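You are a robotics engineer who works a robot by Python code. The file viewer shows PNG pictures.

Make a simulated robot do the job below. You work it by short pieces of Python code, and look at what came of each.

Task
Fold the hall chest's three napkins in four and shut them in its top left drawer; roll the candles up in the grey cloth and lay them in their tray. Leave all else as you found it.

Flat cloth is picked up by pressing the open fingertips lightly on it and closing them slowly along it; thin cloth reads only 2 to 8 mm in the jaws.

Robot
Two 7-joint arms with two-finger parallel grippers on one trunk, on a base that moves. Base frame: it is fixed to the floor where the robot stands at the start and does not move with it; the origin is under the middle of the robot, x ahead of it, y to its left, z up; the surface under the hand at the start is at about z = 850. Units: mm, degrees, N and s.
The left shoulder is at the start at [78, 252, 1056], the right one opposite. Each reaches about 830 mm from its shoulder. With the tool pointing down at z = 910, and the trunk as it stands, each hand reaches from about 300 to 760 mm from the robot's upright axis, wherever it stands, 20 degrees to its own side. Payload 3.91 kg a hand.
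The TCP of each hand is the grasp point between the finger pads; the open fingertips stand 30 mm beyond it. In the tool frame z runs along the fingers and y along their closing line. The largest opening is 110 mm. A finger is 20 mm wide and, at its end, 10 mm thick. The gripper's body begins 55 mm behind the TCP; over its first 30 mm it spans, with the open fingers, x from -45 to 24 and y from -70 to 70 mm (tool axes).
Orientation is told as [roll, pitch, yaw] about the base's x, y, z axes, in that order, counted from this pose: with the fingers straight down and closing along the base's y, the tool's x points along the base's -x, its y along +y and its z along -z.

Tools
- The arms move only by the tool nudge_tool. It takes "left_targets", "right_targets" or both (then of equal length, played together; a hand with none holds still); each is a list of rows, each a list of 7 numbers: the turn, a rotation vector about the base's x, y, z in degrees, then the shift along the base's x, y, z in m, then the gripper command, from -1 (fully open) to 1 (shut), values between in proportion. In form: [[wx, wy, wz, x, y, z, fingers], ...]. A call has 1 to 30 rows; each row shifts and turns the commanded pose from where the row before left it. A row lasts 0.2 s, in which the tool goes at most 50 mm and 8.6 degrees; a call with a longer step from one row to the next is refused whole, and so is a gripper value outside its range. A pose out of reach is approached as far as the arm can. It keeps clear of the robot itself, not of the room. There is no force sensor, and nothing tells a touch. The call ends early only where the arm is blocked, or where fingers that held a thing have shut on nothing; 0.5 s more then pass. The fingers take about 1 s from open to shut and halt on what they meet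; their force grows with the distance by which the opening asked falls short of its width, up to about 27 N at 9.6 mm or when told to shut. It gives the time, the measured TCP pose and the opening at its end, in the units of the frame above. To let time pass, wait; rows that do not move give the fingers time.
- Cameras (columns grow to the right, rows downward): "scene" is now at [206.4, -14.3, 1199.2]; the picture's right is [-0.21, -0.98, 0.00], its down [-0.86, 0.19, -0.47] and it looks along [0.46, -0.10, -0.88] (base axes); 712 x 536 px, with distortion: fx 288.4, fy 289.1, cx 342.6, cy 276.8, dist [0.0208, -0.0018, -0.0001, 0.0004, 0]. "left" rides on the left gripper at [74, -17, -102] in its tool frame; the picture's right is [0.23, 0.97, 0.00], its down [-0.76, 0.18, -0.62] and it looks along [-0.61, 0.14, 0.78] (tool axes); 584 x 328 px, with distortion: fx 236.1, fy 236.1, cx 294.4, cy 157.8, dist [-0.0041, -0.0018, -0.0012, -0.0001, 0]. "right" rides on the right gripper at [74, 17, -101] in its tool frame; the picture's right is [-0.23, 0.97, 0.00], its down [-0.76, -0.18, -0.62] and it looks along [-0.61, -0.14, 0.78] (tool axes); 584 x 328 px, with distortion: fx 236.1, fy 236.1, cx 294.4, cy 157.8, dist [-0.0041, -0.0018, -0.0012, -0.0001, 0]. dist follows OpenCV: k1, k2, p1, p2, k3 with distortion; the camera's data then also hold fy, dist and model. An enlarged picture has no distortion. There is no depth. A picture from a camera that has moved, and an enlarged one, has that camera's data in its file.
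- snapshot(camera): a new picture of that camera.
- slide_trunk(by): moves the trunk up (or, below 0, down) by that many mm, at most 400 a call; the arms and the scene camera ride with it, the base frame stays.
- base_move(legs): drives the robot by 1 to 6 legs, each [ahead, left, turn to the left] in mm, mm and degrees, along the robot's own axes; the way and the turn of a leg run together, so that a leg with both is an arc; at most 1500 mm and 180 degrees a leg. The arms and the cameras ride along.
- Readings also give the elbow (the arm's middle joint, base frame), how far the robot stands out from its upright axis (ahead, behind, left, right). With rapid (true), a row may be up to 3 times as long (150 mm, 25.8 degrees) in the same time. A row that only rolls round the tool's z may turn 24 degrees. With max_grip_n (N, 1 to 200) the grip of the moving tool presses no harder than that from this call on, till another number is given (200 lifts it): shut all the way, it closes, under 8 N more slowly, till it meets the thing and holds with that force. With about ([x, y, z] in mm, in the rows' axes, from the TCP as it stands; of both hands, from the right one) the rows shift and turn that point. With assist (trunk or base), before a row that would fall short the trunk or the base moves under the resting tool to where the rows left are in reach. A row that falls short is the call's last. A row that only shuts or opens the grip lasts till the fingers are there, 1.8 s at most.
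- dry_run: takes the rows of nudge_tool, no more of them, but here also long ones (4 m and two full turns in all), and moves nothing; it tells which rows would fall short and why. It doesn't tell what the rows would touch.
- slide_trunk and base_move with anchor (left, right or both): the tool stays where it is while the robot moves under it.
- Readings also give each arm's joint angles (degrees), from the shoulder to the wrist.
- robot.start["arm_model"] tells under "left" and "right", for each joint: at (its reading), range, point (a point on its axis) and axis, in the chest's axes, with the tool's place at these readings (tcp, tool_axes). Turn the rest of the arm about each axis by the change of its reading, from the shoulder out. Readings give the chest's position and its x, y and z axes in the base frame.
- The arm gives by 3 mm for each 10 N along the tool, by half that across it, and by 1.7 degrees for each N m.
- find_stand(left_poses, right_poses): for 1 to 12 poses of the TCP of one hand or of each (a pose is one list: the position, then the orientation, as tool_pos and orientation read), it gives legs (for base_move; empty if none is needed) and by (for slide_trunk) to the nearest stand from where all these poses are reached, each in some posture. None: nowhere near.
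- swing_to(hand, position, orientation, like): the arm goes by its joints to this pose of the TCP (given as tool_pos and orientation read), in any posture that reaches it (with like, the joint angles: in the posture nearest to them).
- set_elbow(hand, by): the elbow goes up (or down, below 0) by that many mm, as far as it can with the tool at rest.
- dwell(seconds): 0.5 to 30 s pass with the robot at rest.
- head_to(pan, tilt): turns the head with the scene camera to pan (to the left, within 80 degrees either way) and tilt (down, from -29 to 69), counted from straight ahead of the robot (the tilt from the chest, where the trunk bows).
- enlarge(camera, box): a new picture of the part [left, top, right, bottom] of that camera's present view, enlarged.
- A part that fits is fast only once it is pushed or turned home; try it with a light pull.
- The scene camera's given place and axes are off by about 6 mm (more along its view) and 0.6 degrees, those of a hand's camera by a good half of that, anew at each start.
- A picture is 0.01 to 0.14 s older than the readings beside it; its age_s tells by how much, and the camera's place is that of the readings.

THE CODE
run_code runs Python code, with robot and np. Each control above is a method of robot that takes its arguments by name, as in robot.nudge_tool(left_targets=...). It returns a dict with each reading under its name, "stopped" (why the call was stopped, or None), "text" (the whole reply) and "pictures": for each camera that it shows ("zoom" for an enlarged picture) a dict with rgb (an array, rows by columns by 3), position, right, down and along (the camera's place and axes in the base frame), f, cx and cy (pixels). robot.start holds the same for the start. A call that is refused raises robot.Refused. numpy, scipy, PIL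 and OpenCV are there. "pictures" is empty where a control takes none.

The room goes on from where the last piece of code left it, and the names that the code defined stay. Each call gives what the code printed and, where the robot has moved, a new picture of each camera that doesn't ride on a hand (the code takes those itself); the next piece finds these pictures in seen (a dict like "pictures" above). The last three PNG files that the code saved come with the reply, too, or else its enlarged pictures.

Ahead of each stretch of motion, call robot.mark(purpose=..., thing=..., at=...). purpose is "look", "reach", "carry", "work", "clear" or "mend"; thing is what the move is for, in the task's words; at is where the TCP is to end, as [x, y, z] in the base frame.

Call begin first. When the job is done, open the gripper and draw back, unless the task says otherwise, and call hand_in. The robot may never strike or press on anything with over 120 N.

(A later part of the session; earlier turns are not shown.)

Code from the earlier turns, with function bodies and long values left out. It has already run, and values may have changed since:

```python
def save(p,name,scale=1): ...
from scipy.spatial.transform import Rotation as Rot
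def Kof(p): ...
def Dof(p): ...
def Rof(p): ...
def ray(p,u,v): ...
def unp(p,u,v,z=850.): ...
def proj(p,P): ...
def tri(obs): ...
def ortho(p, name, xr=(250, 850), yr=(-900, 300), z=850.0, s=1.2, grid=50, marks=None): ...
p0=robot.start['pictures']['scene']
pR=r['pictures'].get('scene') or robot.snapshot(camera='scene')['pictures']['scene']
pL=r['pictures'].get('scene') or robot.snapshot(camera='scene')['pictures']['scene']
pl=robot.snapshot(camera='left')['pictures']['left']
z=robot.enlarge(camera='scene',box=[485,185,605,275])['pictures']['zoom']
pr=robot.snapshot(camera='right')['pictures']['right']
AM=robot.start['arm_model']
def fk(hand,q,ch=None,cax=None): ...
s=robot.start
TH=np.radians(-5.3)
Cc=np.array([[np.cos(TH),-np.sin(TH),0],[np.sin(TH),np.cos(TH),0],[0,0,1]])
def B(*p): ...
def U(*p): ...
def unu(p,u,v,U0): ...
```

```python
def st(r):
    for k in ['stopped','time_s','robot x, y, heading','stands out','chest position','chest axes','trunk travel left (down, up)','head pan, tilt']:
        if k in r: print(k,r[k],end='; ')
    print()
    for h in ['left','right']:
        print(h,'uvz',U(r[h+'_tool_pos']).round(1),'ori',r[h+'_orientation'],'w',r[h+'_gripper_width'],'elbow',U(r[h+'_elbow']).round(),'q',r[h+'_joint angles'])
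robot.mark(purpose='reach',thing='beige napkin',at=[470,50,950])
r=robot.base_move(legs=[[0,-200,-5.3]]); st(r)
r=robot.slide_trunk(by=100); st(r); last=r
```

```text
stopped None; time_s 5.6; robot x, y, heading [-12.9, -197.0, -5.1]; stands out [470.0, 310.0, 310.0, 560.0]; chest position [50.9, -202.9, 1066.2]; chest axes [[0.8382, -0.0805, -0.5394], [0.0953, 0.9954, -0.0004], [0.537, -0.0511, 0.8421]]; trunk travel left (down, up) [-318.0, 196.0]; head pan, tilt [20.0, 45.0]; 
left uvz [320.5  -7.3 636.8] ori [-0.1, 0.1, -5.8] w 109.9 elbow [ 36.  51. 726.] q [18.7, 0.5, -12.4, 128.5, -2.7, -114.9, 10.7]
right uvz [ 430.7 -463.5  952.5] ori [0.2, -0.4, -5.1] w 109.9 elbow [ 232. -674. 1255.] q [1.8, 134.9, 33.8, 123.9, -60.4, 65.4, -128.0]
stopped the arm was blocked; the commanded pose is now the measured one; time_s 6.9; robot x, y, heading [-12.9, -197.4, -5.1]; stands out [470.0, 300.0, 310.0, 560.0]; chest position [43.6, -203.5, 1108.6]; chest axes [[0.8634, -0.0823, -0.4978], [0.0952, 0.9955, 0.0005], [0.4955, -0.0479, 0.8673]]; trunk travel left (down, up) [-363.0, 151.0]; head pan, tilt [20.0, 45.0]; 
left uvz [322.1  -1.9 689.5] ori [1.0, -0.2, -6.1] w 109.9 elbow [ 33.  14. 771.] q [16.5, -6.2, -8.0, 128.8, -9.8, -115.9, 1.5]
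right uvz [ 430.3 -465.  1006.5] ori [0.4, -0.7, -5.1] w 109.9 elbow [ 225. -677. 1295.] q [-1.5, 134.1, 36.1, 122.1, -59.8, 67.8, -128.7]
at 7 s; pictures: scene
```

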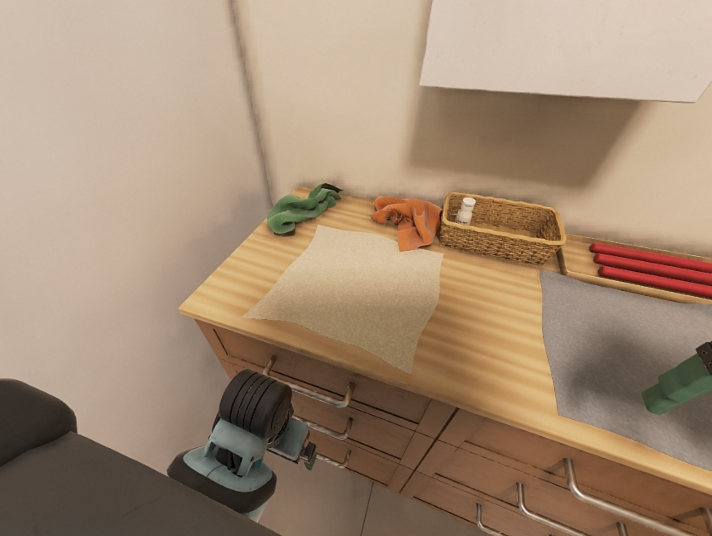

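```python
from scipy.optimize import least_squares
pS=seen['scene']
T0=np.diag([-1.,1,-1])
def Rt(pitch=0,yaw=0,roll=0):
    # tool orientation in chest (u,v,z) axes. yaw first (about the tool axis), then roll about u, then lean: pitch>0 = fingers point forward
    return Rot.from_euler('y',-pitch,degrees=True).as_matrix()@Rot.from_euler('x',roll,degrees=True).as_matrix()@Rot.from_euler('z',yaw,degrees=True).as_matrix()@T0
def chest_for(ub,vb,hd,tr):
    bow=np.radians(32.64-0.062*tr); x=62.3-0.125*tr; z=1066.2+0.94*tr
    Rz=Rot.from_euler('z',hd,degrees=True).as_matrix()
    C=Rz@Rot.from_euler('y',bow).as_matrix()
    return np.array([ub,vb,0])+Rz@np.array([x,0,z]),C.T
def chest_now(r): return U(r['chest position']),np.array(r['chest axes'])@Cc
RNG=np.array(AM['left']['range'])
def ik(hand,P,R,ch,cax,q0,elb=None,w=0.02):
    def f(q):
        pts,T=fk(hand,q,ch,cax)
        e=[pts[-1]-P,Rot.from_matrix(T@R.T).as_rotvec()*200]
        e.append((q-q0)*0.003 if elb is None else (pts[3]-elb)*w*0.1)
        return np.concatenate(e)
    q0=np.clip(q0,RNG[:,0]+3.1,RNG[:,1]-3.1)
    s=least_squares(f,q0,bounds=(RNG[:,0]+3,RNG[:,1]-3),max_nfev=60)
    pts,T=fk(hand,s.x,ch,cax)
    return s.x,np.linalg.norm(s.fun[:6]),pts
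def sweep(hand,P,R,ch,cax):
    sg=1 if hand=='left' else -1
    out=[]
    for sw,q0 in [(0,[40,10,0,90,0,-80,0]),(45,[50,50,-20,90,40,-70,0]),(90,[60,90,0,90,60,-70,30]),(130,[10,130,30,100,-60,60,-120])]:
        for flip in (1,-1):
            q=np.array(q0,float); q[[2,4,6]]*=flip
            sh=fk(hand,q,ch,cax)[0][1]; wr=P-R[:,2]*190
            el=(sh+wr)/2+250*np.array([0,sg*np.sin(np.radians(sw)),-np.cos(np.radians(sw))])
            q,e,pts=ik(hand,P,R,ch,cax,q,el)
            if e<2: out.append((sw,q.round(),pts[3].round())); break
    return out
for stand in [(75,-197,0,120),(90,-150,0,150)]:
    ch,cax=chest_for(*stand); print(stand)
    for hand,P,pit in [('left',(750,70,880),10),('right',(740,-190,880),20),('left',(490,85,885),30),('right',(490,-175,885),40)]:
        print(hand,P,pit)
        for o in sweep(hand,np.array(P,float),Rt(pit),ch,cax): print('   ',o)
```

```text
(75, -197, 0, 120)
left (750, 70, 880) 10
    (0, array([  77.,    1.,    1.,   59.,    0., -101.,   -1.]), array([419.,  62., 986.]))
    (45, array([ 87.,  24., -50.,  59.,  50., -89.,  23.]), array([ 426.,  169., 1040.]))
    (90, array([ 99.,  29., -77.,  59.,  70., -78.,  29.]), array([ 434.,  192., 1091.]))
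right (740, -190, 880) 20
    (0, array([ 87.,  -7., -52.,  51.,  28., -84.,  43.]), array([ 438., -386., 1032.]))
    (45, array([ 92.,  -4., -64.,  51.,  40., -81.,  48.]), array([ 449., -400., 1052.]))
    (90, array([103.,  -1., -90.,  51.,  64., -71.,  56.]), array([ 466., -413., 1102.]))
left (490, 85, 885) 30
    (0, array([  26.,    0.,    7.,  139.,    4., -109.,   -5.]), array([172.,  59., 838.]))
    (45, array([ 30.,  45., -18., 139.,  29., -95.,  42.]), array([190., 283., 931.]))
    (90, array([ 67.,  69., -65., 139.,  36., -77.,  70.]), array([ 248.,  355., 1071.]))
    (130, array([ -32.,  132.,   20.,  139., -150.,   51.,  -67.]), array([ 350.,  294., 1272.]))
right (490, -175, 885) 40
    (0, array([  36.,   -8.,  -51.,  118.,  -28., -103.,   40.]), array([ 221., -381.,  853.]))
    (45, array([  62.,    6.,  -72.,  118.,   -2., -111.,   71.]), array([ 346., -457.,  907.]))
    (90, array([  84.,   10.,  -90.,  118.,   19., -107.,   96.]), array([ 424., -477.,  996.]))
(90, -150, 0, 150)
left (750, 70, 880) 10
    (0, array([ 71.,   1.,  -8.,  61.,   5., -99.,   6.]), array([418., 102., 997.]))
    (45, array([ 83.,  21., -53.,  61.,  48., -87.,  29.]), array([ 437.,  198., 1053.]))
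    (90, array([ 95.,  26., -80.,  61.,  69., -76.,  36.]), array([ 450.,  220., 1107.]))
right (740, -190, 880) 20
    (0, array([ 71.,  -9., -29.,  61.,   6., -89.,  29.]), array([ 411., -338.,  998.]))
    (45, array([ 91.,   7., -76.,  61.,  49., -76.,  54.]), array([ 464., -414., 1079.]))
    (90, array([ 97.,   8., -87.,  61.,  58., -71.,  58.]), array([ 472., -418., 1106.]))
left (490, 85, 885) 30
    (0, array([  18.,    2.,   -5.,  138.,   -1., -102.,    4.]), array([149., 109., 865.]))
    (45, array([ 31.,  42., -31., 138.,  20., -95.,  49.]), array([213., 312., 947.]))
    (90, array([ 62.,  59., -68., 138.,  27., -84.,  74.]), array([ 283.,  373., 1054.]))
    (130, array([ -49.,  137.,   32.,  138., -152.,   61.,  -62.]), array([ 403.,  316., 1254.]))
right (490, -175, 885) 40
    (0, array([ 26.,  -3., -46., 124., -28., -96.,  35.]), array([ 187., -366.,  869.]))
    (45, array([  63.,   17.,  -79.,  124.,    3., -106.,   80.]), array([ 366., -474.,  953.]))
    (90, array([  75.,   19.,  -90.,  124.,   12., -105.,   93.]), array([ 407., -480.,  998.]))
at 7 s; pictures: none, as the robot has not moved
```

```python
def ori2R(o): return Rot.from_euler('xyz',o,degrees=True).as_matrix()@T0     # base
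def R2ori(Rb): return Rot.from_matrix(Rb@T0.T).as_euler('xyz',degrees=True)
def meas(r,h): return U(r[h+'_tool_pos']), Cc.T@ori2R(r[h+'_orientation'])
CMD={}
def sync(r,hands=('left','right')):
    for h in hands:
        P,R=meas(r,h); g=CMD.get(h,{}).get('g',-1.)
        CMD[h]=dict(P=P,R=R,g=g)
sync(last)
def gw(w): return float(np.clip(1-2*w/110.,-1,1))
def seg(start,wps,vmax=45,wmax=8):
    # wps: list of (P,R,g,n) ; None keeps; n = number of rows (None: by speed)
    P,R,g=start['P'].copy(),start['R'].copy(),start['g']; out=[]
    for wp in wps:
        wp=list(wp)+[None]*(4-len(wp))
        P1=P if wp[0] is None else np.array(wp[0],float); R1=R if wp[1] is None else wp[1]; g1=g if wp[2] is None else wp[2]
        rv=Rot.from_matrix(R1@R.T).as_rotvec()
        n=wp[3] or max(1,int(np.ceil(max(np.linalg.norm(P1-P)/vmax,np.degrees(np.linalg.norm(rv))/wmax))))
        for i in range(1,n+1):
            out.append((P+(P1-P)*i/n,Rot.from_rotvec(rv*i/n).as_matrix()@R,g+(g1-g)*i/n))
        P,R,g=P1,R1,g1
    return out
def rows_of(start,poses):
    P,R=start['P'],start['R']; rows=[]
    for P1,R1,g in poses:
        rv=np.degrees(Rot.from_matrix(R1@R.T).as_rotvec())
        rows.append([*map(float,B(rv)),*map(float,B(P1-P)/1000),float(np.clip(g,-1,1))]); P,R=P1,R1
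    return rows
def build(L=None,R=None,**kw):
    ps={}
    if L is not None: ps['left']=seg(CMD['left'],L,**kw)
    if R is not None: ps['right']=seg(CMD['right'],R,**kw)
    n=max(len(v) for v in ps.values())
    for h in ps: ps[h]+= [ps[h][-1]]*(n-len(ps[h]))
    return ps
def dry(L=None,R=None,**kw):
    ps=build(L,R,**kw)
    r=robot.dry_run(**{h+'_targets':rows_of(CMD[h],ps[h]) for h in ps}); print('dry',len(list(ps.values())[0]),'rows:',r['text']); return r
def go(L=None,R=None,quiet=False,opt={},**kw):
    global last
    ps=build(L,R,**kw); n=len(list(ps.values())[0])
    for i in range(0,n,30):
        r=robot.nudge_tool(**{h+'_targets':rows_of(CMD[h],ps[h][i:i+30]) for h in ps},**opt); last=r
        for h in ps:
            P,Rr,g=ps[h][min(i+30,n)-1]; CMD[h]=dict(P=P.copy(),R=Rr.copy(),g=g)
        if r['stopped']:
            print('STOPPED',r['text']); sync(r,list(ps)); break
    if not quiet:
        for h in ps:
            P,Rm=meas(r,h)
            print(h,'t',r['time_s'],'at',P.round(1),'err',(P-CMD[h]['P']).round(1),'rot err',np.degrees(Rot.from_matrix(Rm@CMD[h]['R'].T).as_rotvec()).round(1),'w',r[h+'_gripper_width'],'elbow',U(r[h+'_elbow']).round(),'q',np.round(r[h+'_joint angles']))
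    return r
def mark(purpose,thing,P): robot.mark(purpose=purpose,thing=thing,at=[float(x) for x in B(P)])
def snap(c): return robot.snapshot(camera=c)['pictures'][c]
print(CMD['left'])
dry(L=[((345,20,700),Rt(20))])
ch,cax=chest_now(last); q=np.array(last['left_joint angles'])
q,e,pts=ik('left',np.array([345,20,700.]),Rt(20),ch,cax,q); print(q.round(),e,pts[3].round())
ch,cax=chest_for(5,-197,0,196)
for P,pit in [((345,20,850),20),((350,30,920),25),((420,40,950),25),((600,60,950),20)]:
    q,e,pts=ik('left',np.array(P,float),Rt(pit),ch,cax,q); print(q.round(),e.round(1),pts[3].round())
```

```text
{'P': array([322.1482488 ,  -1.85089013, 689.5       ]), 'R': array([[-0.99989643,  0.01389914,  0.00373345],
       [ 0.0139621 ,  0.99975108,  0.01740198],
       [-0.00349065,  0.0174523 , -0.9998416 ]]), 'g': -1.0}
dry 3 rows: every row is in reach
[  9.  -4.  -5. 135.  -6. -94.   1.] 9.619954300882882e-05 [-12.  31. 778.]
[  3.  -4.  -6. 134.  -6. -97.   2.] 0.0 [ -8.  32. 917.]
[  12.   12.  -12.  141.    3. -107.   17.] 11.4 [ 42. 117. 916.]
[  26.   14.  -11.  134.   10. -112.   19.] 0.0 [122. 131. 924.]
[  54.   11.  -11.   92.   13. -103.   11.] 0.0 [266. 113. 986.]
at 7 s; pictures: scene
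```

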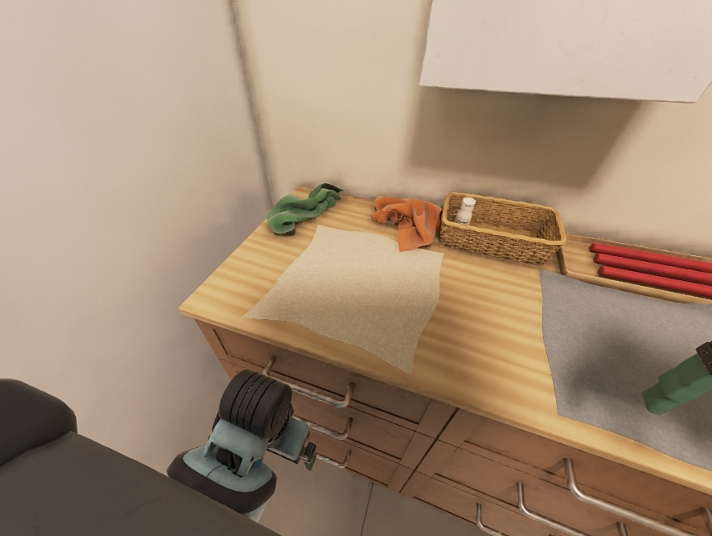

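```python
save(pS,'s3.png',2)
def triU(obs):
    X,e=tri(obs); return U(X).round(1),np.round(e,1)
print('nap FL',triU([(pL,375.5,340),(p0,249.5,248.5),(pS,242.5,317)]))
print('nap FR',triU([(pL,628.5,444),(p0,457.5,231),(pS,411.5,374.5)]))
print('nap BL',triU([(pL,433,230),(p0,262,114.5),(pS,318.5,225)]))
print('nap BR',triU([(pL,605,274.5),(p0,418.5,105.5),(pS,443,253.5)]))
print('handle R',triU([(pL,506,463),(p0,393,291),(pS,345,404)]))
print('cab FL',triU([(pL,646,55),(pR,122,53.5),(pS,419,85)]))
print('cab FR',U(unp(pS,696,102,1150)))
```

```text
nap FL (array([454.9, 108.4, 848.7]), array([1.1, 2.1, 1.4]))
nap FR (array([ 447.8, -198.2,  851.3]), array([1.2, 0.9, 1.2]))
nap BL (array([765.6,  92.7, 849.3]), array([1.5, 1.8, 2.9]))
nap BR (array([ 749.4, -212.4,  855.6]), array([2.4, 0.8, 2. ]))
handle R (array([ 404.5, -106.3,  760.5]), array([1.7, 1.8, 0.3]))
cab FL (array([ 790. ,  -96.4, 1153. ]), array([2.5, 1.5, 2.7]))
cab FR [ 800.21967231 -464.82229682 1150.        ]
at 7 s; pictures: s3.png
```

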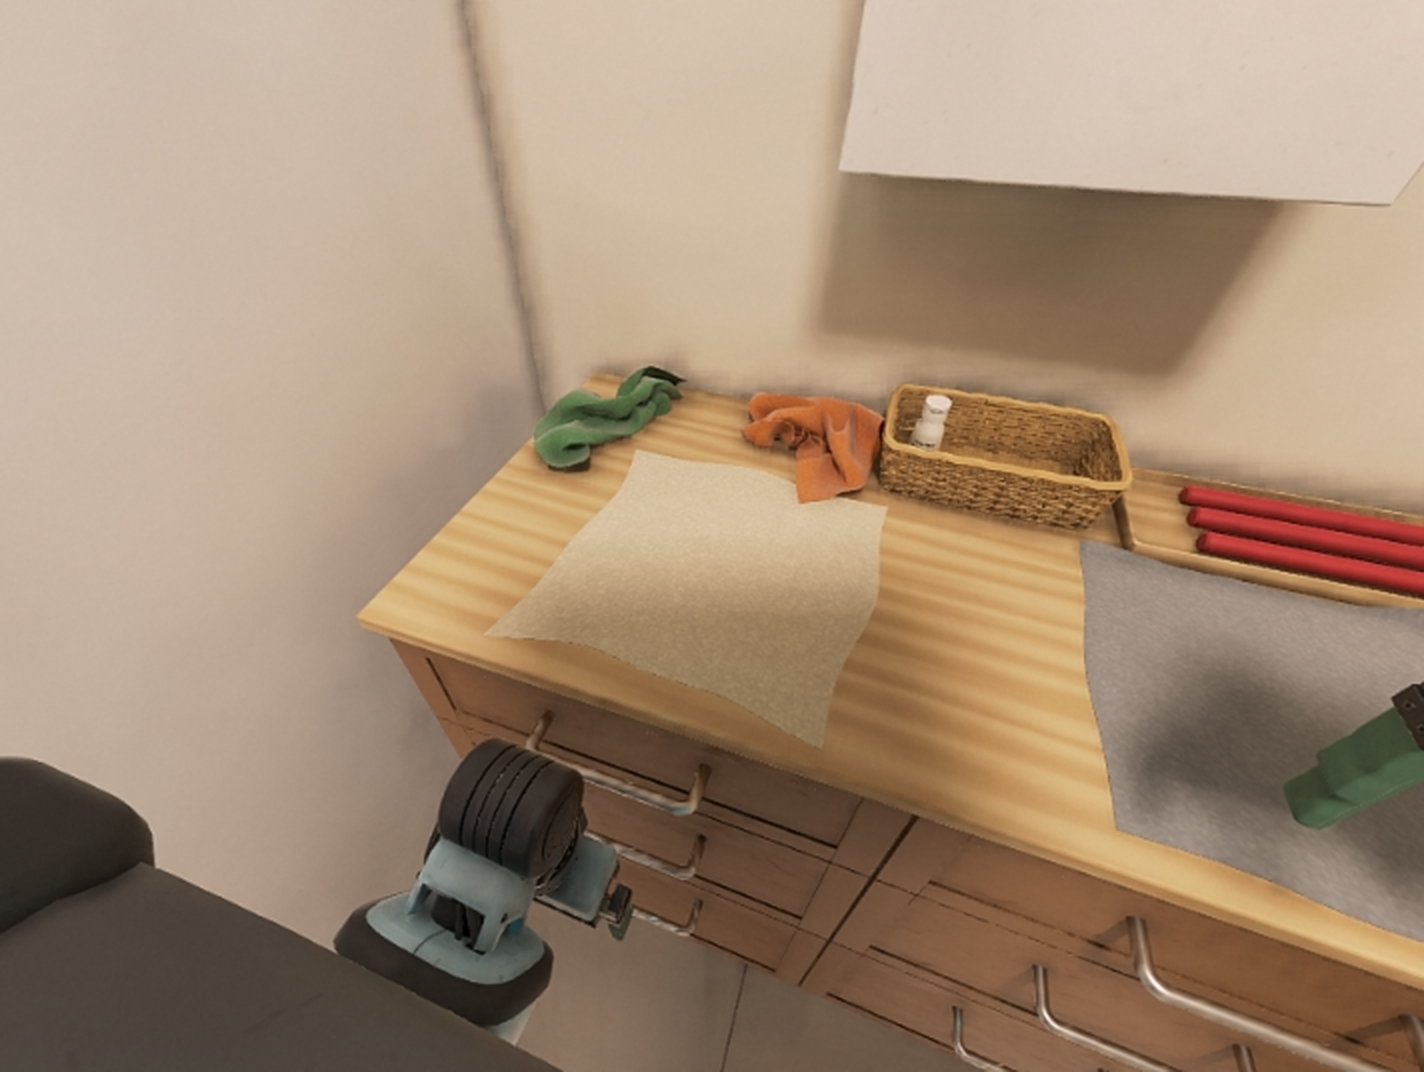

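```python
mark('reach','beige napkin',(600,70,950))
r=go(L=[((352,55,715),Rt(20),-1,4)])
r=robot.slide_trunk(by=150); st(r); last=r; sync(r)
```

```text
left t 8.4 at [354.4  52.9 718.7] err [ 2.4 -2.1  3.7] rot err [-0.4 -0.6 -0. ] w 109.9 elbow [  4.  45. 775.] q [ 11.  -2.   1. 137.  -0. -98.  -2.]
stopped None; time_s 10.8; robot x, y, heading [-12.9, -197.4, -5.1]; stands out [470.0, 280.0, 320.0, 530.0]; chest position [-25.8, -196.3, 1262.0]; chest axes [[0.9876, -0.0946, -0.1254], [0.0953, 0.9954, 0.0001], [0.1248, -0.0121, 0.9921]]; trunk travel left (down, up) [-513.0, 1.0]; head pan, tilt [20.0, 45.0]; 
left uvz [353.9  52.6 867.3] ori [-0.3, -20.5, -5.1] w 109.9 elbow [  3.  75. 926.] q [0.3, 3.7, -2.2, 125.3, 2.5, -97.8, 4.3]
right uvz [ 431.7 -464.7 1156.5] ori [0.3, -0.7, -5.1] w 109.9 elbow [ 200. -643. 1456.] q [-31.8, 141.8, 35.6, 107.6, -56.2, 65.4, -137.3]
at 11 s; pictures: scene
```

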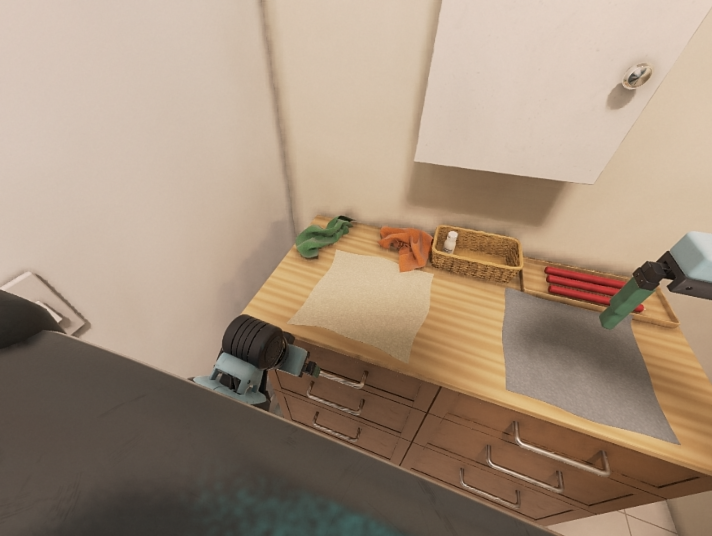

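```python
pT=seen['scene']
def unv(p,u,v,V0):
    d=U(ray(p,u,v));o=U(p['position']); return o+d*(V0-o[1])/d[1]
print('switch',[unv(pT,u,v,340).round() for u,v in [(29,271),(88,322),(0,288),(47,310)]])
print('knob',unu(pT,637,76,765).round())
def orthoU(p,name,ur=(400,960),vr=(-820,260),z=850.,s=1.3,grid=50,marks=None):
    q=dict(p); q['position']=U(p['position'])
    for k in ('right','down','along'): q[k]=U(p[k])
    return ortho(q,name,ur,vr,z,s,grid,marks)
def zoom(box,name=None,cam='scene',scale=1.5):
    z=robot.enlarge(camera=cam,box=[int(b) for b in box])['pictures']['zoom']
    if name: save(z,name,scale)
    return z
def zoomU(pts,name=None,cam='scene',pad=8,scale=1.5):
    p=snap(cam); uv=proj(p,B(np.array(pts,float))); H,W=p['rgb'].shape[:2]
    box=[max(0,uv[:,0].min()-pad),max(0,uv[:,1].min()-pad),min(W,uv[:,0].max()+pad),min(H,uv[:,1].max()+pad)]
    return zoom(box,name,cam,scale)
zT1=zoom([485,240,712,450],'zt.png')
zT2=zoom([270,205,470,375])
orthoU(zT1,'o1.png',vr=(-850,-300),s=1.8); orthoU(zT2,'o2.png',vr=(-300,260),s=1.8)
```

```text
switch [array([ 229.,  340., 1158.]), array([ 233.,  340., 1035.]), array([ 194.,  340., 1159.]), array([ 209.,  340., 1096.])]
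knob [ 765. -413. 1336.]
at 11 s; pictures: zt.png, o1.png, o2.png
```

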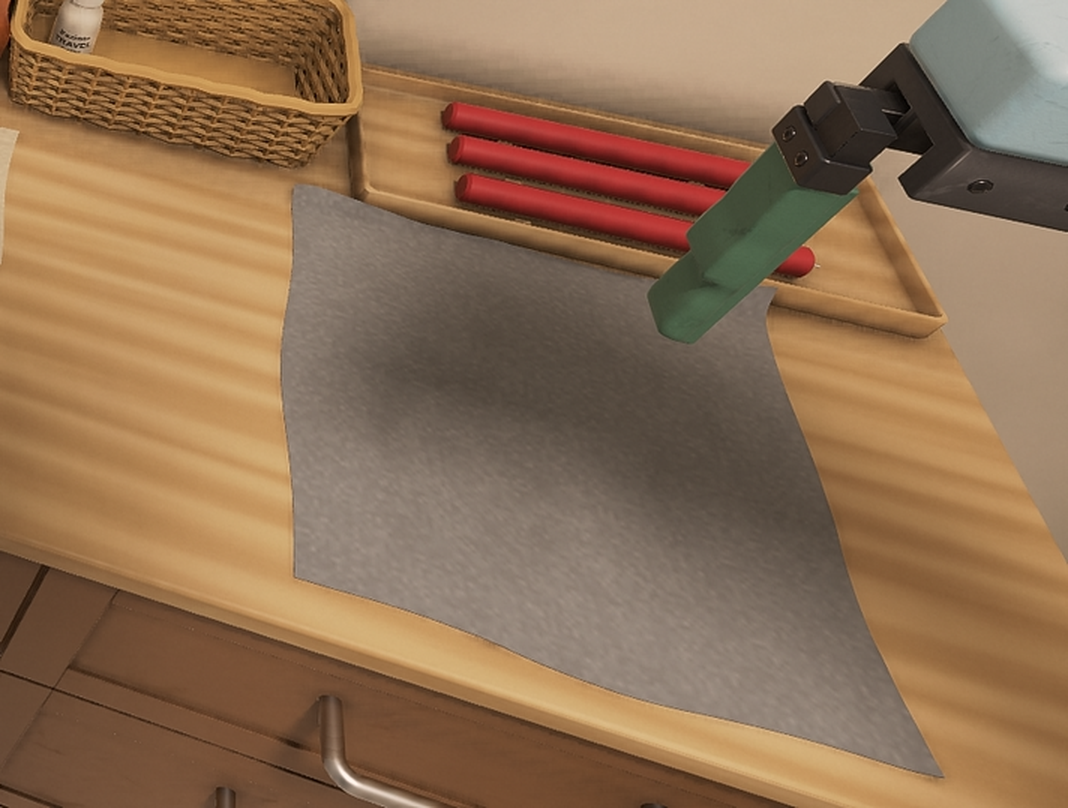

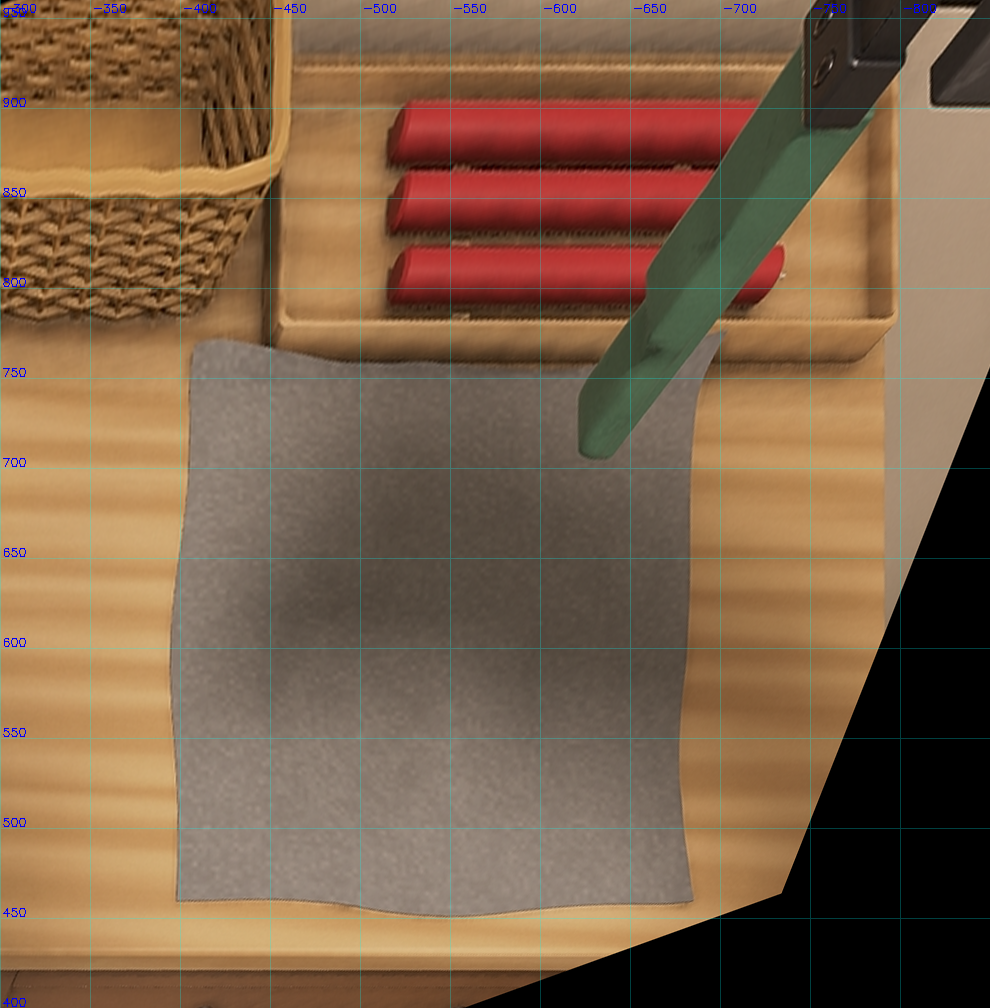

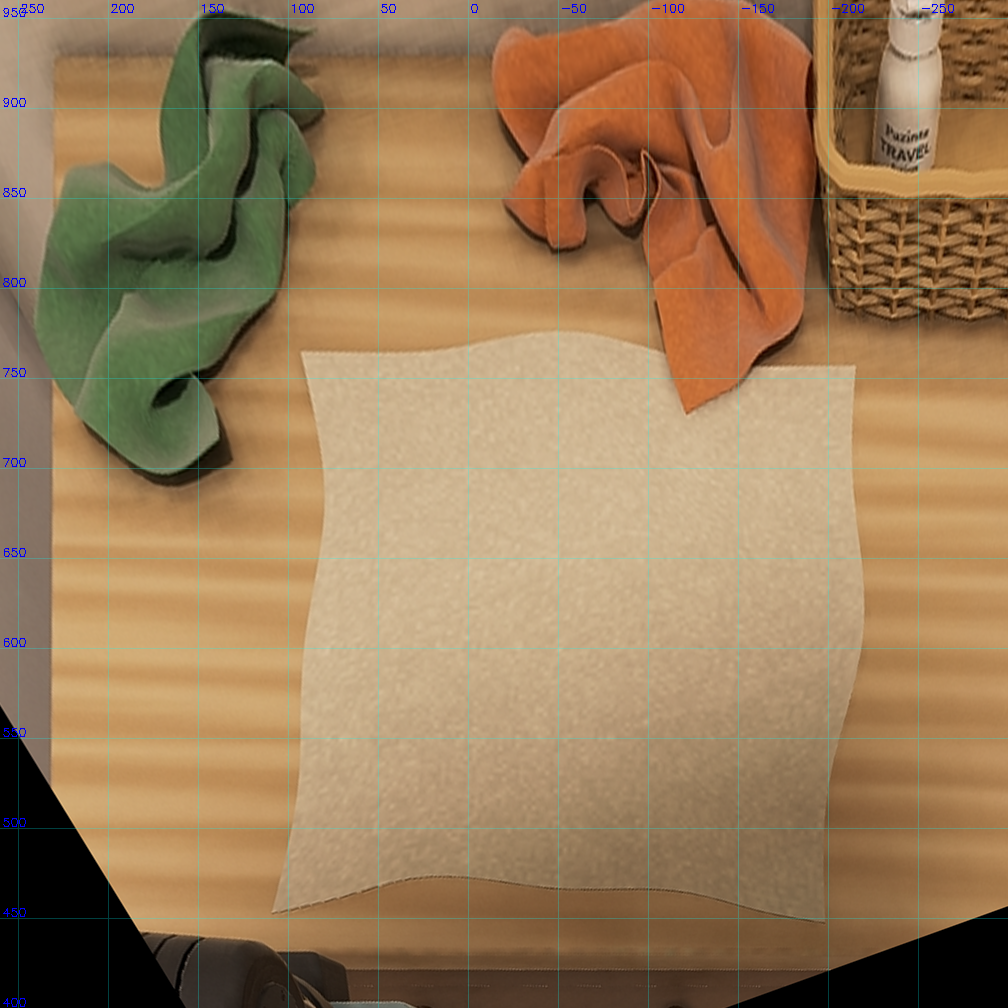

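```python
ch,cax=chest_now(last)
Pr=np.array([540,-215,1010.]);Rr=Rt(22)
sw=sweep('right',Pr,Rr,ch,cax)
for o in sw: print(o)
dry(L=[((375,60,925),Rt(22),-1),((540,65,1010),Rt(22),gw(60))])
```

```text
(0, array([  51.,   -8.,  -34.,   83.,    6., -106.,   35.]), array([ 258., -389., 1042.]))
(45, array([ 76.,  11., -73.,  83.,  47., -91.,  65.]), array([ 324., -485., 1147.]))
(90, array([ 88.,  13., -90.,  83.,  60., -80.,  73.]), array([ 339., -494., 1207.]))
dry 7 rows: every row is in reach
at 11 s; pictures: scene
```

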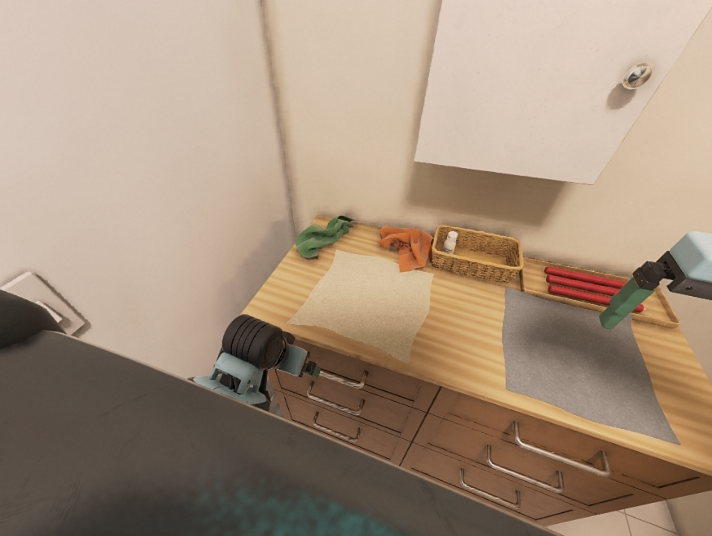

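```python
mark('reach','beige napkin',(540,65,1010))
r=go(L=[((375,60,925),Rt(22),-1),((540,65,1010),Rt(22),gw(60))])
q0=np.array(last['right_joint angles']); 
for q1 in [np.array([66,5,-60,83,33,-97,55.])]:
  for t in np.linspace(0,1,9):
    pts,T=fk('right',q0+(q1-q0)*t,ch,cax); print(round(t,2),pts[3].round(),pts[5].round(),pts[-1].round())
```

```text
left t 12.6 at [ 541.1   64.8 1010.8] err [ 1.1 -0.2  0.8] rot err [ 0.1 -0.  -0.2] w 59.5 elbow [ 224.   77. 1001.] q [  41.    4.   -2.   99.    5. -111.    3.]
0.0 [ 200. -643. 1457.] [ 428. -465. 1348.] [ 431. -464. 1158.]
0.12 [ 124. -717. 1425.] [ 407. -608. 1366.] [ 479. -530. 1208.]
0.25 [  65. -766. 1355.] [ 369. -717. 1329.] [ 516. -626. 1249.]
0.38 [  41. -783. 1261.] [ 349. -768. 1248.] [ 534. -727. 1234.]
0.5 [  57. -767. 1165.] [ 365. -750. 1156.] [ 554. -774. 1151.]
0.62 [ 110. -720. 1089.] [ 414. -666. 1090.] [ 590. -719. 1041.]
0.75 [ 183. -647. 1051.] [ 468. -529. 1075.] [ 621. -563.  968.]
0.88 [ 255. -555. 1056.] [ 492. -365. 1113.] [ 608. -366.  963.]
1.0 [ 305. -454. 1099.] [ 460. -200. 1182.] [ 536. -199. 1007.]
at 13 s; pictures: scene
```

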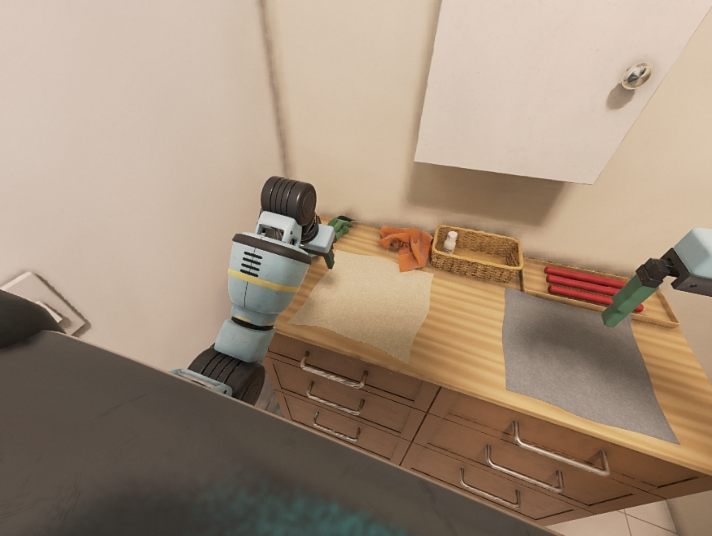

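```python
def swing(h,P,R,like=None):
    global last
    kw=dict(hand=h,position=[float(x) for x in B(P)],orientation=[float(x) for x in R2ori(Cc@R)])
    if like is not None: kw['like']=[float(x) for x in like]
    r=robot.swing_to(**kw); last=r; sync(r,[h]); st(r); return r
mark('reach','beige napkin',Pr)
try:
    swing('right',Pr,Rr,[66,5,-60,83,33,-97,55.])
except robot.Refused as e: print('refused',e)
```

```text
refused it found no way there; nothing moved
at 13 s; pictures: scene
```

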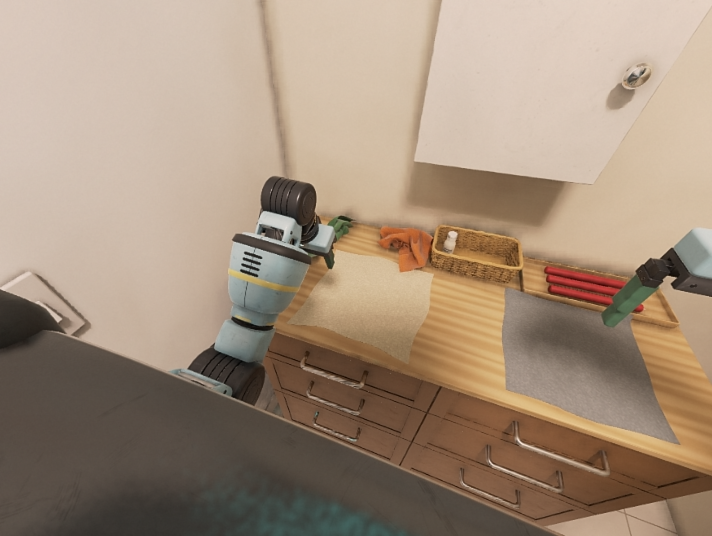

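```python
def chest_for(ub,vb,hd,tr):
    x=np.polyval(np.polyfit([0,45,195],[62.3,56.8,-12.8],2),tr); z=np.interp(tr,[0,45,195],[1066.2,1108.6,1262]); bow=np.radians(np.polyval(np.polyfit([0,45,195],[32.64,29.85,7.2],2),tr))
    Rz=Rot.from_euler('z',hd,degrees=True).as_matrix()
    C=Rz@Rot.from_euler('y',bow).as_matrix()
    return np.array([ub,vb,0])+Rz@np.array([x,0,z]),C.T
def follow(hand,q,path,ch,cax,start=None,show=True):
    q=np.array(q,float); pts,T=fk(hand,q,ch,cax); cur=dict(P=pts[-1],R=T,g=0)
    for P,R in path:
        worst=0
        for Pi,Ri,_ in seg(cur,[(P,R)]):
            q,e,pts=ik(hand,Pi,Ri,ch,cax,q); worst=max(worst,e)
        cur=dict(P=np.array(P,float),R=R,g=0)
        if show: print(hand,np.round(P),'err',round(worst,1),'q',q.round(),'elbow',pts[3].round())
    return q
ch2,cax2=chest_for(105,-197,0,150)
path=[((640,-215,1000),Rt(15)),((745,-190,880),Rt(15)),((620,-190,1010),Rt(30)),((490,-175,890),Rt(45)),((600,-200,1200),Rt(60)),((550,-200,1200),Rt(90)),((500,-50,880),Rt(10,0)),((500,-50,880),Rt(0,90,-30))]
follow('right',last['right_joint angles'],path,ch2,cax2)
print()
follow('right',[66,5,-60,83,33,-97,55.],path,ch2,cax2)
```

```text
right [ 640 -215 1000] err 104.1 q [ -63.  144.   73.  110. -103.   55. -103.] elbow [ 423. -621. 1256.]
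right [ 745 -190  880] err 196.4 q [ -63.  144.   58.  102. -107.   33. -106.] elbow [ 423. -624. 1248.]
right [ 620 -190 1010] err 173.9 q [ -63.  144.   72.  118. -120.   55.  -90.] elbow [ 423. -621. 1255.]
right [ 490 -175  890] err 152.0 q [ -63.  144.   53.  135. -154.   53.  -62.] elbow [ 422. -625. 1246.]
right [ 600 -200 1200] err 136.1 q [ -59.  144.   90.  128. -136.   76.  -88.] elbow [ 418. -620. 1284.]
right [ 550 -200 1200] err 92.9 q [ -62.  144.   87.  140. -161.   87.  -84.] elbow [ 421. -620. 1270.]
right [500 -50 880] err 239.0 q [ -63.  144.   61.  127. -113.   35.  -82.] elbow [ 423. -623. 1250.]
right [500 -50 880] err 296.9 q [ -63.  144.   64.  129. -106.   50. -169.] elbow [ 423. -623. 1251.]

right [ 640 -215 1000] err 0.0 q [  76.    5.  -53.   86.   39. -110.   56.] elbow [ 438. -452. 1058.]
right [ 745 -190  880] err 0.0 q [ 82. -11. -57.  34.  37. -77.  39.] elbow [ 441. -362. 1093.]
right [ 620 -190 1010] err 0.0 q [  72.    4.  -56.   98.   24. -108.   61.] elbow [ 425. -447. 1035.]
right [ 490 -175  890] err 0.0 q [  55.   10.  -80.  115.   -5. -104.   79.] elbow [ 351. -475.  952.]
right [ 600 -200 1200] err 0.4 q [  62.  -20.  -34.  115.  -26. -112.   21.] elbow [ 379. -319. 1015.]
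right [ 550 -200 1200] err 0.0 q [ 53.  -6. -54. 129. -43. -92.  34.] elbow [ 350. -390.  957.]
right [500 -50 880] err 2.5 q [  52.  -20.  -56.   78.   12. -108.   62.] elbow [ 332. -312.  974.]
right [500 -50 880] err 41.3 q [  82.  -20.  -90.   61.   61. -108.   -9.] elbow [ 418. -307. 1089.]
at 13 s; pictures: none, as the robot has not moved
```

```python
def dev(hand,q0,q1,ch,cax):
    Ps=np.array([fk(hand,q0+(q1-q0)*t,ch,cax)[0][-1] for t in np.linspace(0,1,15)])
    a,b=Ps[0],Ps[-1]; d=(b-a); t=np.clip((Ps-a)@d/(d@d),0,1)
    return np.linalg.norm(Ps-a-t[:,None]*d,axis=1).max(), min(a[2],b[2])-Ps[:,2].min(), np.linalg.norm(np.diff(Ps,axis=0),axis=1).sum(), Ps
q0=np.array(last['right_joint angles']); qg,e,_=ik('right',Pr,Rr,ch,cax,np.array([66,5,-60,83,33,-97,55.]))
from scipy.optimize import minimize
def cost(qm):
    d1,s1,l1,P1=dev('right',q0,qm,ch,cax); d2,s2,l2,P2=dev('right',qm,qg,ch,cax)
    return l1+l2+5*max(0,d1-140)+5*max(0,d2-140)+5*max(0,s1-25)+5*max(0,s2-25)+0.5*(np.abs(qm-q0).max()+np.abs(qm-qg).max())+5*max(0,qm[5]+20)+5*max(0,max(P1[:,0].max(),P2[:,0].max())-640)
res=minimize(cost,q0+(qg-q0)*0.55,method='Powell',bounds=[(a+10,b-10) for a,b in RNG],options=dict(maxfev=500))
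qm=res.x; print(qm.round(),qg.round())
for a,b in [(q0,qm),(qm,qg)]:
    d=dev('right',a,b,ch,cax); print(np.round(d[:3])); print(d[3][::2].round())
pts,Tm=fk('right',qm,ch,cax); print(pts.round(),Tm.round(2))
```

```text
[ 25.  53. -35. 134.  25. -20. -49.] [ 66.   6. -58.  83.  34. -98.  56.]
[ 43.   0. 238.]
[[ 431. -464. 1158.]
 [ 419. -487. 1162.]
 [ 417. -497. 1168.]
 [ 422. -503. 1174.]
 [ 431. -500. 1170.]
 [ 439. -478. 1155.]
 [ 440. -423. 1135.]
 [ 421. -335. 1124.]]
[ 59.  11. 257.]
[[ 421. -335. 1124.]
 [ 468. -332. 1090.]
 [ 505. -321. 1058.]
 [ 530. -302. 1031.]
 [ 545. -280. 1011.]
 [ 551. -256. 1000.]
 [ 549. -233. 1000.]
 [ 540. -215. 1010.]]
[[  12. -380. 1259.]
 [  12. -450. 1259.]
 [  30. -530. 1203.]
 [ 100. -707. 1065.]
 [ 176. -639. 1075.]
 [ 288. -471. 1130.]
 [ 327. -432. 1128.]
 [ 421. -335. 1124.]] [[ 0.7  -0.16  0.7 ]
 [-0.69  0.11  0.72]
 [-0.19 -0.98 -0.03]]
at 13 s; pictures: none, as the robot has not moved
```

```python
mark('reach','beige napkin',Pr)
try:
    swing('right',pts[-1],Tm,qm)
    swing('right',Pr,Rr,qg)
except robot.Refused as e: print('refused',e)
```

```text
stopped None; time_s 16.3; robot x, y, heading [-12.9, -197.4, -5.1]; stands out [550.0, 280.0, 320.0, 610.0]; chest position [-26.2, -196.1, 1261.8]; chest axes [[0.9875, -0.0946, -0.1259], [0.0954, 0.9954, 0.0], [0.1253, -0.012, 0.992]]; trunk travel left (down, up) [-513.0, 1.0]; head pan, tilt [20.0, 45.0]; 
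left uvz [ 541.    65.  1011.3] ori [0.0, -22.0, -5.5] w 59.5 elbow [ 224.   77. 1001.] q [41.4, 4.3, -1.9, 98.8, 4.9, -110.7, 2.7]
right uvz [ 420.6 -334.7 1123.9] ori [-88.0, -10.8, 130.0] w 109.9 elbow [ 129. -735. 1130.] q [44.6, 62.9, -58.5, 134.0, -13.4, -18.7, -3.3]
stopped None; time_s 19.1; robot x, y, heading [-12.9, -197.4, -5.1]; stands out [550.0, 280.0, 320.0, 330.0]; chest position [-26.7, -196.4, 1261.8]; chest axes [[0.9878, -0.0947, -0.1235], [0.0954, 0.9954, 0.0001], [0.1229, -0.0119, 0.9923]]; trunk travel left (down, up) [-513.0, 1.0]; head pan, tilt [20.0, 45.0]; 
left uvz [ 540.9   64.8 1011.1] ori [0.0, -22.0, -5.5] w 59.5 elbow [ 224.   77. 1002.] q [41.2, 4.3, -1.9, 98.6, 4.9, -110.6, 2.7]
right uvz [ 539.7 -214.9 1010. ] ori [0.1, -21.8, -5.2] w 109.9 elbow [ 301. -458. 1095.] q [64.8, 5.6, -56.6, 82.8, 32.8, -98.8, 55.1]
at 19 s; pictures: scene
```

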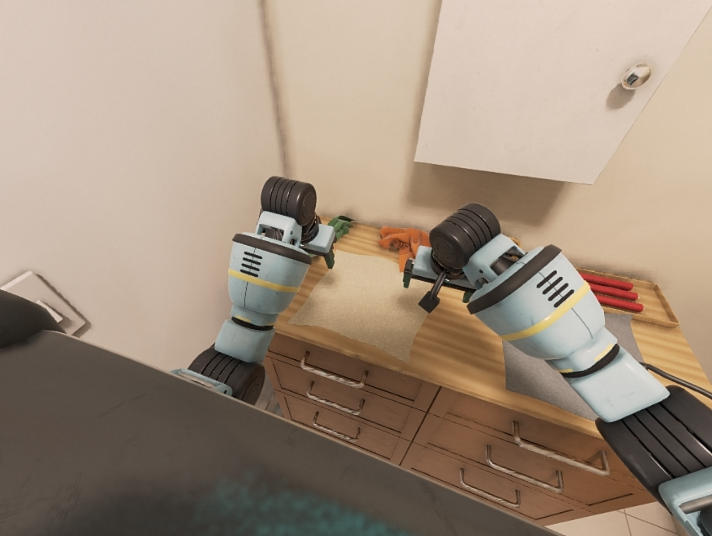

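```python
mark('reach','beige napkin',(740,-185,900))
r=robot.base_move(legs=[[100,40,0]]); st(r)
r=robot.slide_trunk(by=-45); st(r)
r=robot.head_to(pan=12,tilt=50); last=r; sync(r)
pl=snap('left');pr=snap('right'); save(pl,'l0.png',1.5); save(pr,'r0.png',1.5)
```

```text
stopped None; time_s 20.7; robot x, y, heading [95.2, -169.7, -5.8]; stands out [550.0, 280.0, 320.0, 330.0]; chest position [78.6, -166.0, 1261.9]; chest axes [[0.9875, -0.0966, -0.1246], [0.0973, 0.9953, -0.0003], [0.1241, -0.0118, 0.9922]]; trunk travel left (down, up) [-513.0, 1.0]; head pan, tilt [20.0, 45.0]; 
left uvz [ 643.2  103.6 1010.3] ori [0.0, -22.0, -5.6] w 59.5 elbow [ 325.  116. 1001.] q [41.2, 4.3, -1.9, 98.6, 4.9, -110.5, 2.7]
right uvz [ 641.3 -176.2 1009.2] ori [0.1, -21.8, -5.2] w 109.9 elbow [ 403. -419. 1095.] q [64.8, 5.6, -56.6, 82.8, 32.7, -98.7, 55.0]
stopped None; time_s 21.9; robot x, y, heading [95.4, -169.6, -5.8]; stands out [550.0, 280.0, 340.0, 320.0]; chest position [113.0, -169.7, 1219.2]; chest axes [[0.9492, -0.0928, -0.3006], [0.0973, 0.9953, 0.0], [0.2992, -0.0293, 0.9538]]; trunk travel left (down, up) [-468.0, 46.0]; head pan, tilt [20.0, 45.0]; 
left uvz [642.4 102.9 967.6] ori [0.0, -22.2, -5.6] w 59.5 elbow [339. 133. 941.] q [47.3, 7.3, -3.9, 107.4, 8.6, -114.3, 6.5]
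right uvz [ 641.  -176.2  966.2] ori [0.2, -21.8, -5.1] w 109.9 elbow [ 394. -379.  991.] q [61.6, -2.2, -41.0, 91.6, 13.9, -109.4, 43.7]
at 23 s; pictures: scene, l0.png, r0.png
```

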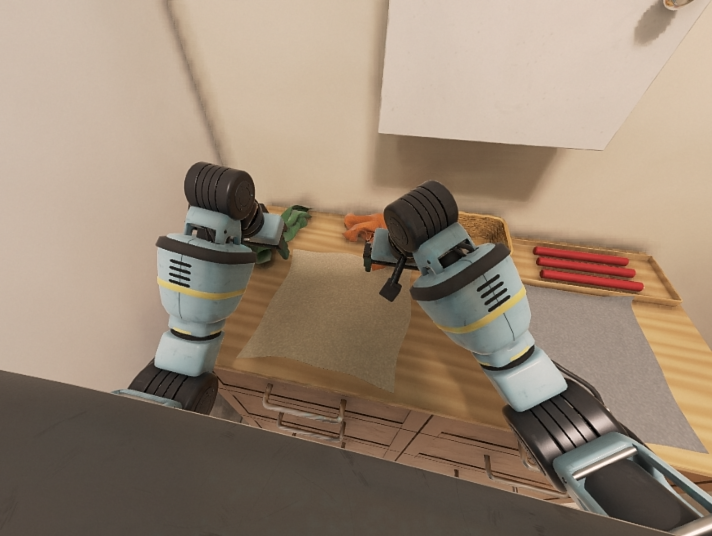

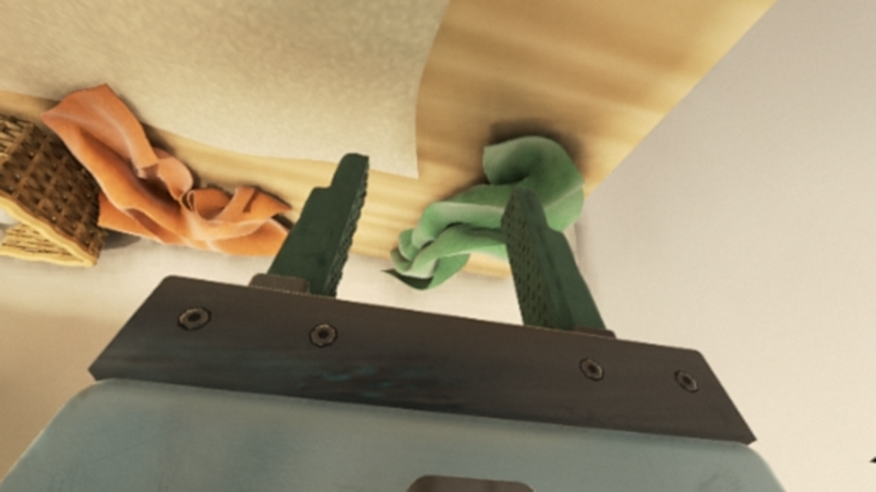

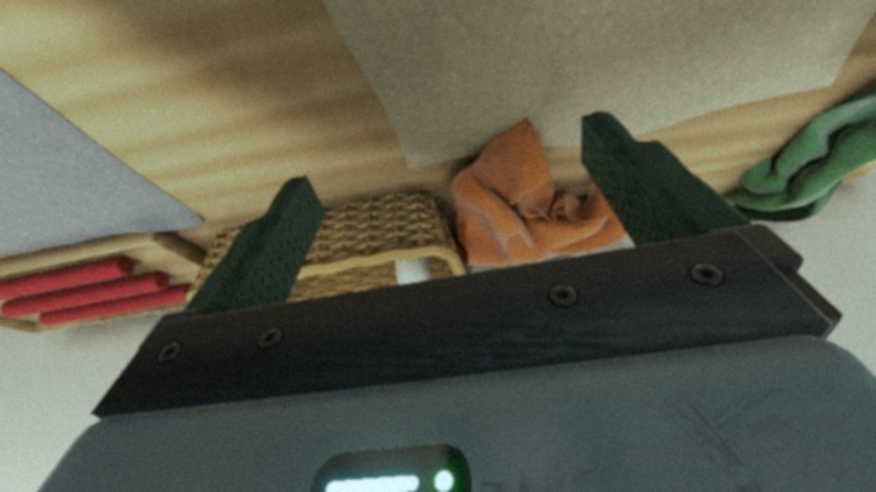

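```python
ps=snap('scene')
zl=zoom([200,50,400,200],'zl.png','left',1.5)
zr=zoom([230,50,430,170],'zr.png','right',1.5)
zs=zoomU([(440,130,850),(440,-230,850),(930,130,850),(930,-230,850)],'zs.png')
print('BL left',U(unp(pl,417/1.5,178/1.5,851)),'right',U(unp(pr,835/1.5,84/1.5,851)),'scene',U(unp(ps,292.5,250,851)))
print('BR right',U(unp(pr,409/1.5,169/1.5,851)))
print('BL',triU([(pl,417/1.5,178/1.5),(pr,835/1.5,84/1.5)]))
print('orange c',triU([(pl,107/1.5,84/1.5),(pr,528/1.5,118/1.5)]))
```

```text
BL left [762.4766435   97.77360339 851.        ] right [737.25668467  79.14790374 851.        ] scene [757.69031293  94.65505896 851.        ]
BR right [ 732.39636845 -211.41795801  851.        ]
BL (array([757.4,  97.3, 844.3]), array([8.4, 8.4]))
orange c (array([ 730.3, -118.4,  840.1]), array([8.4, 8.4]))
at 23 s; pictures: zl.png, zr.png, zs.png
```

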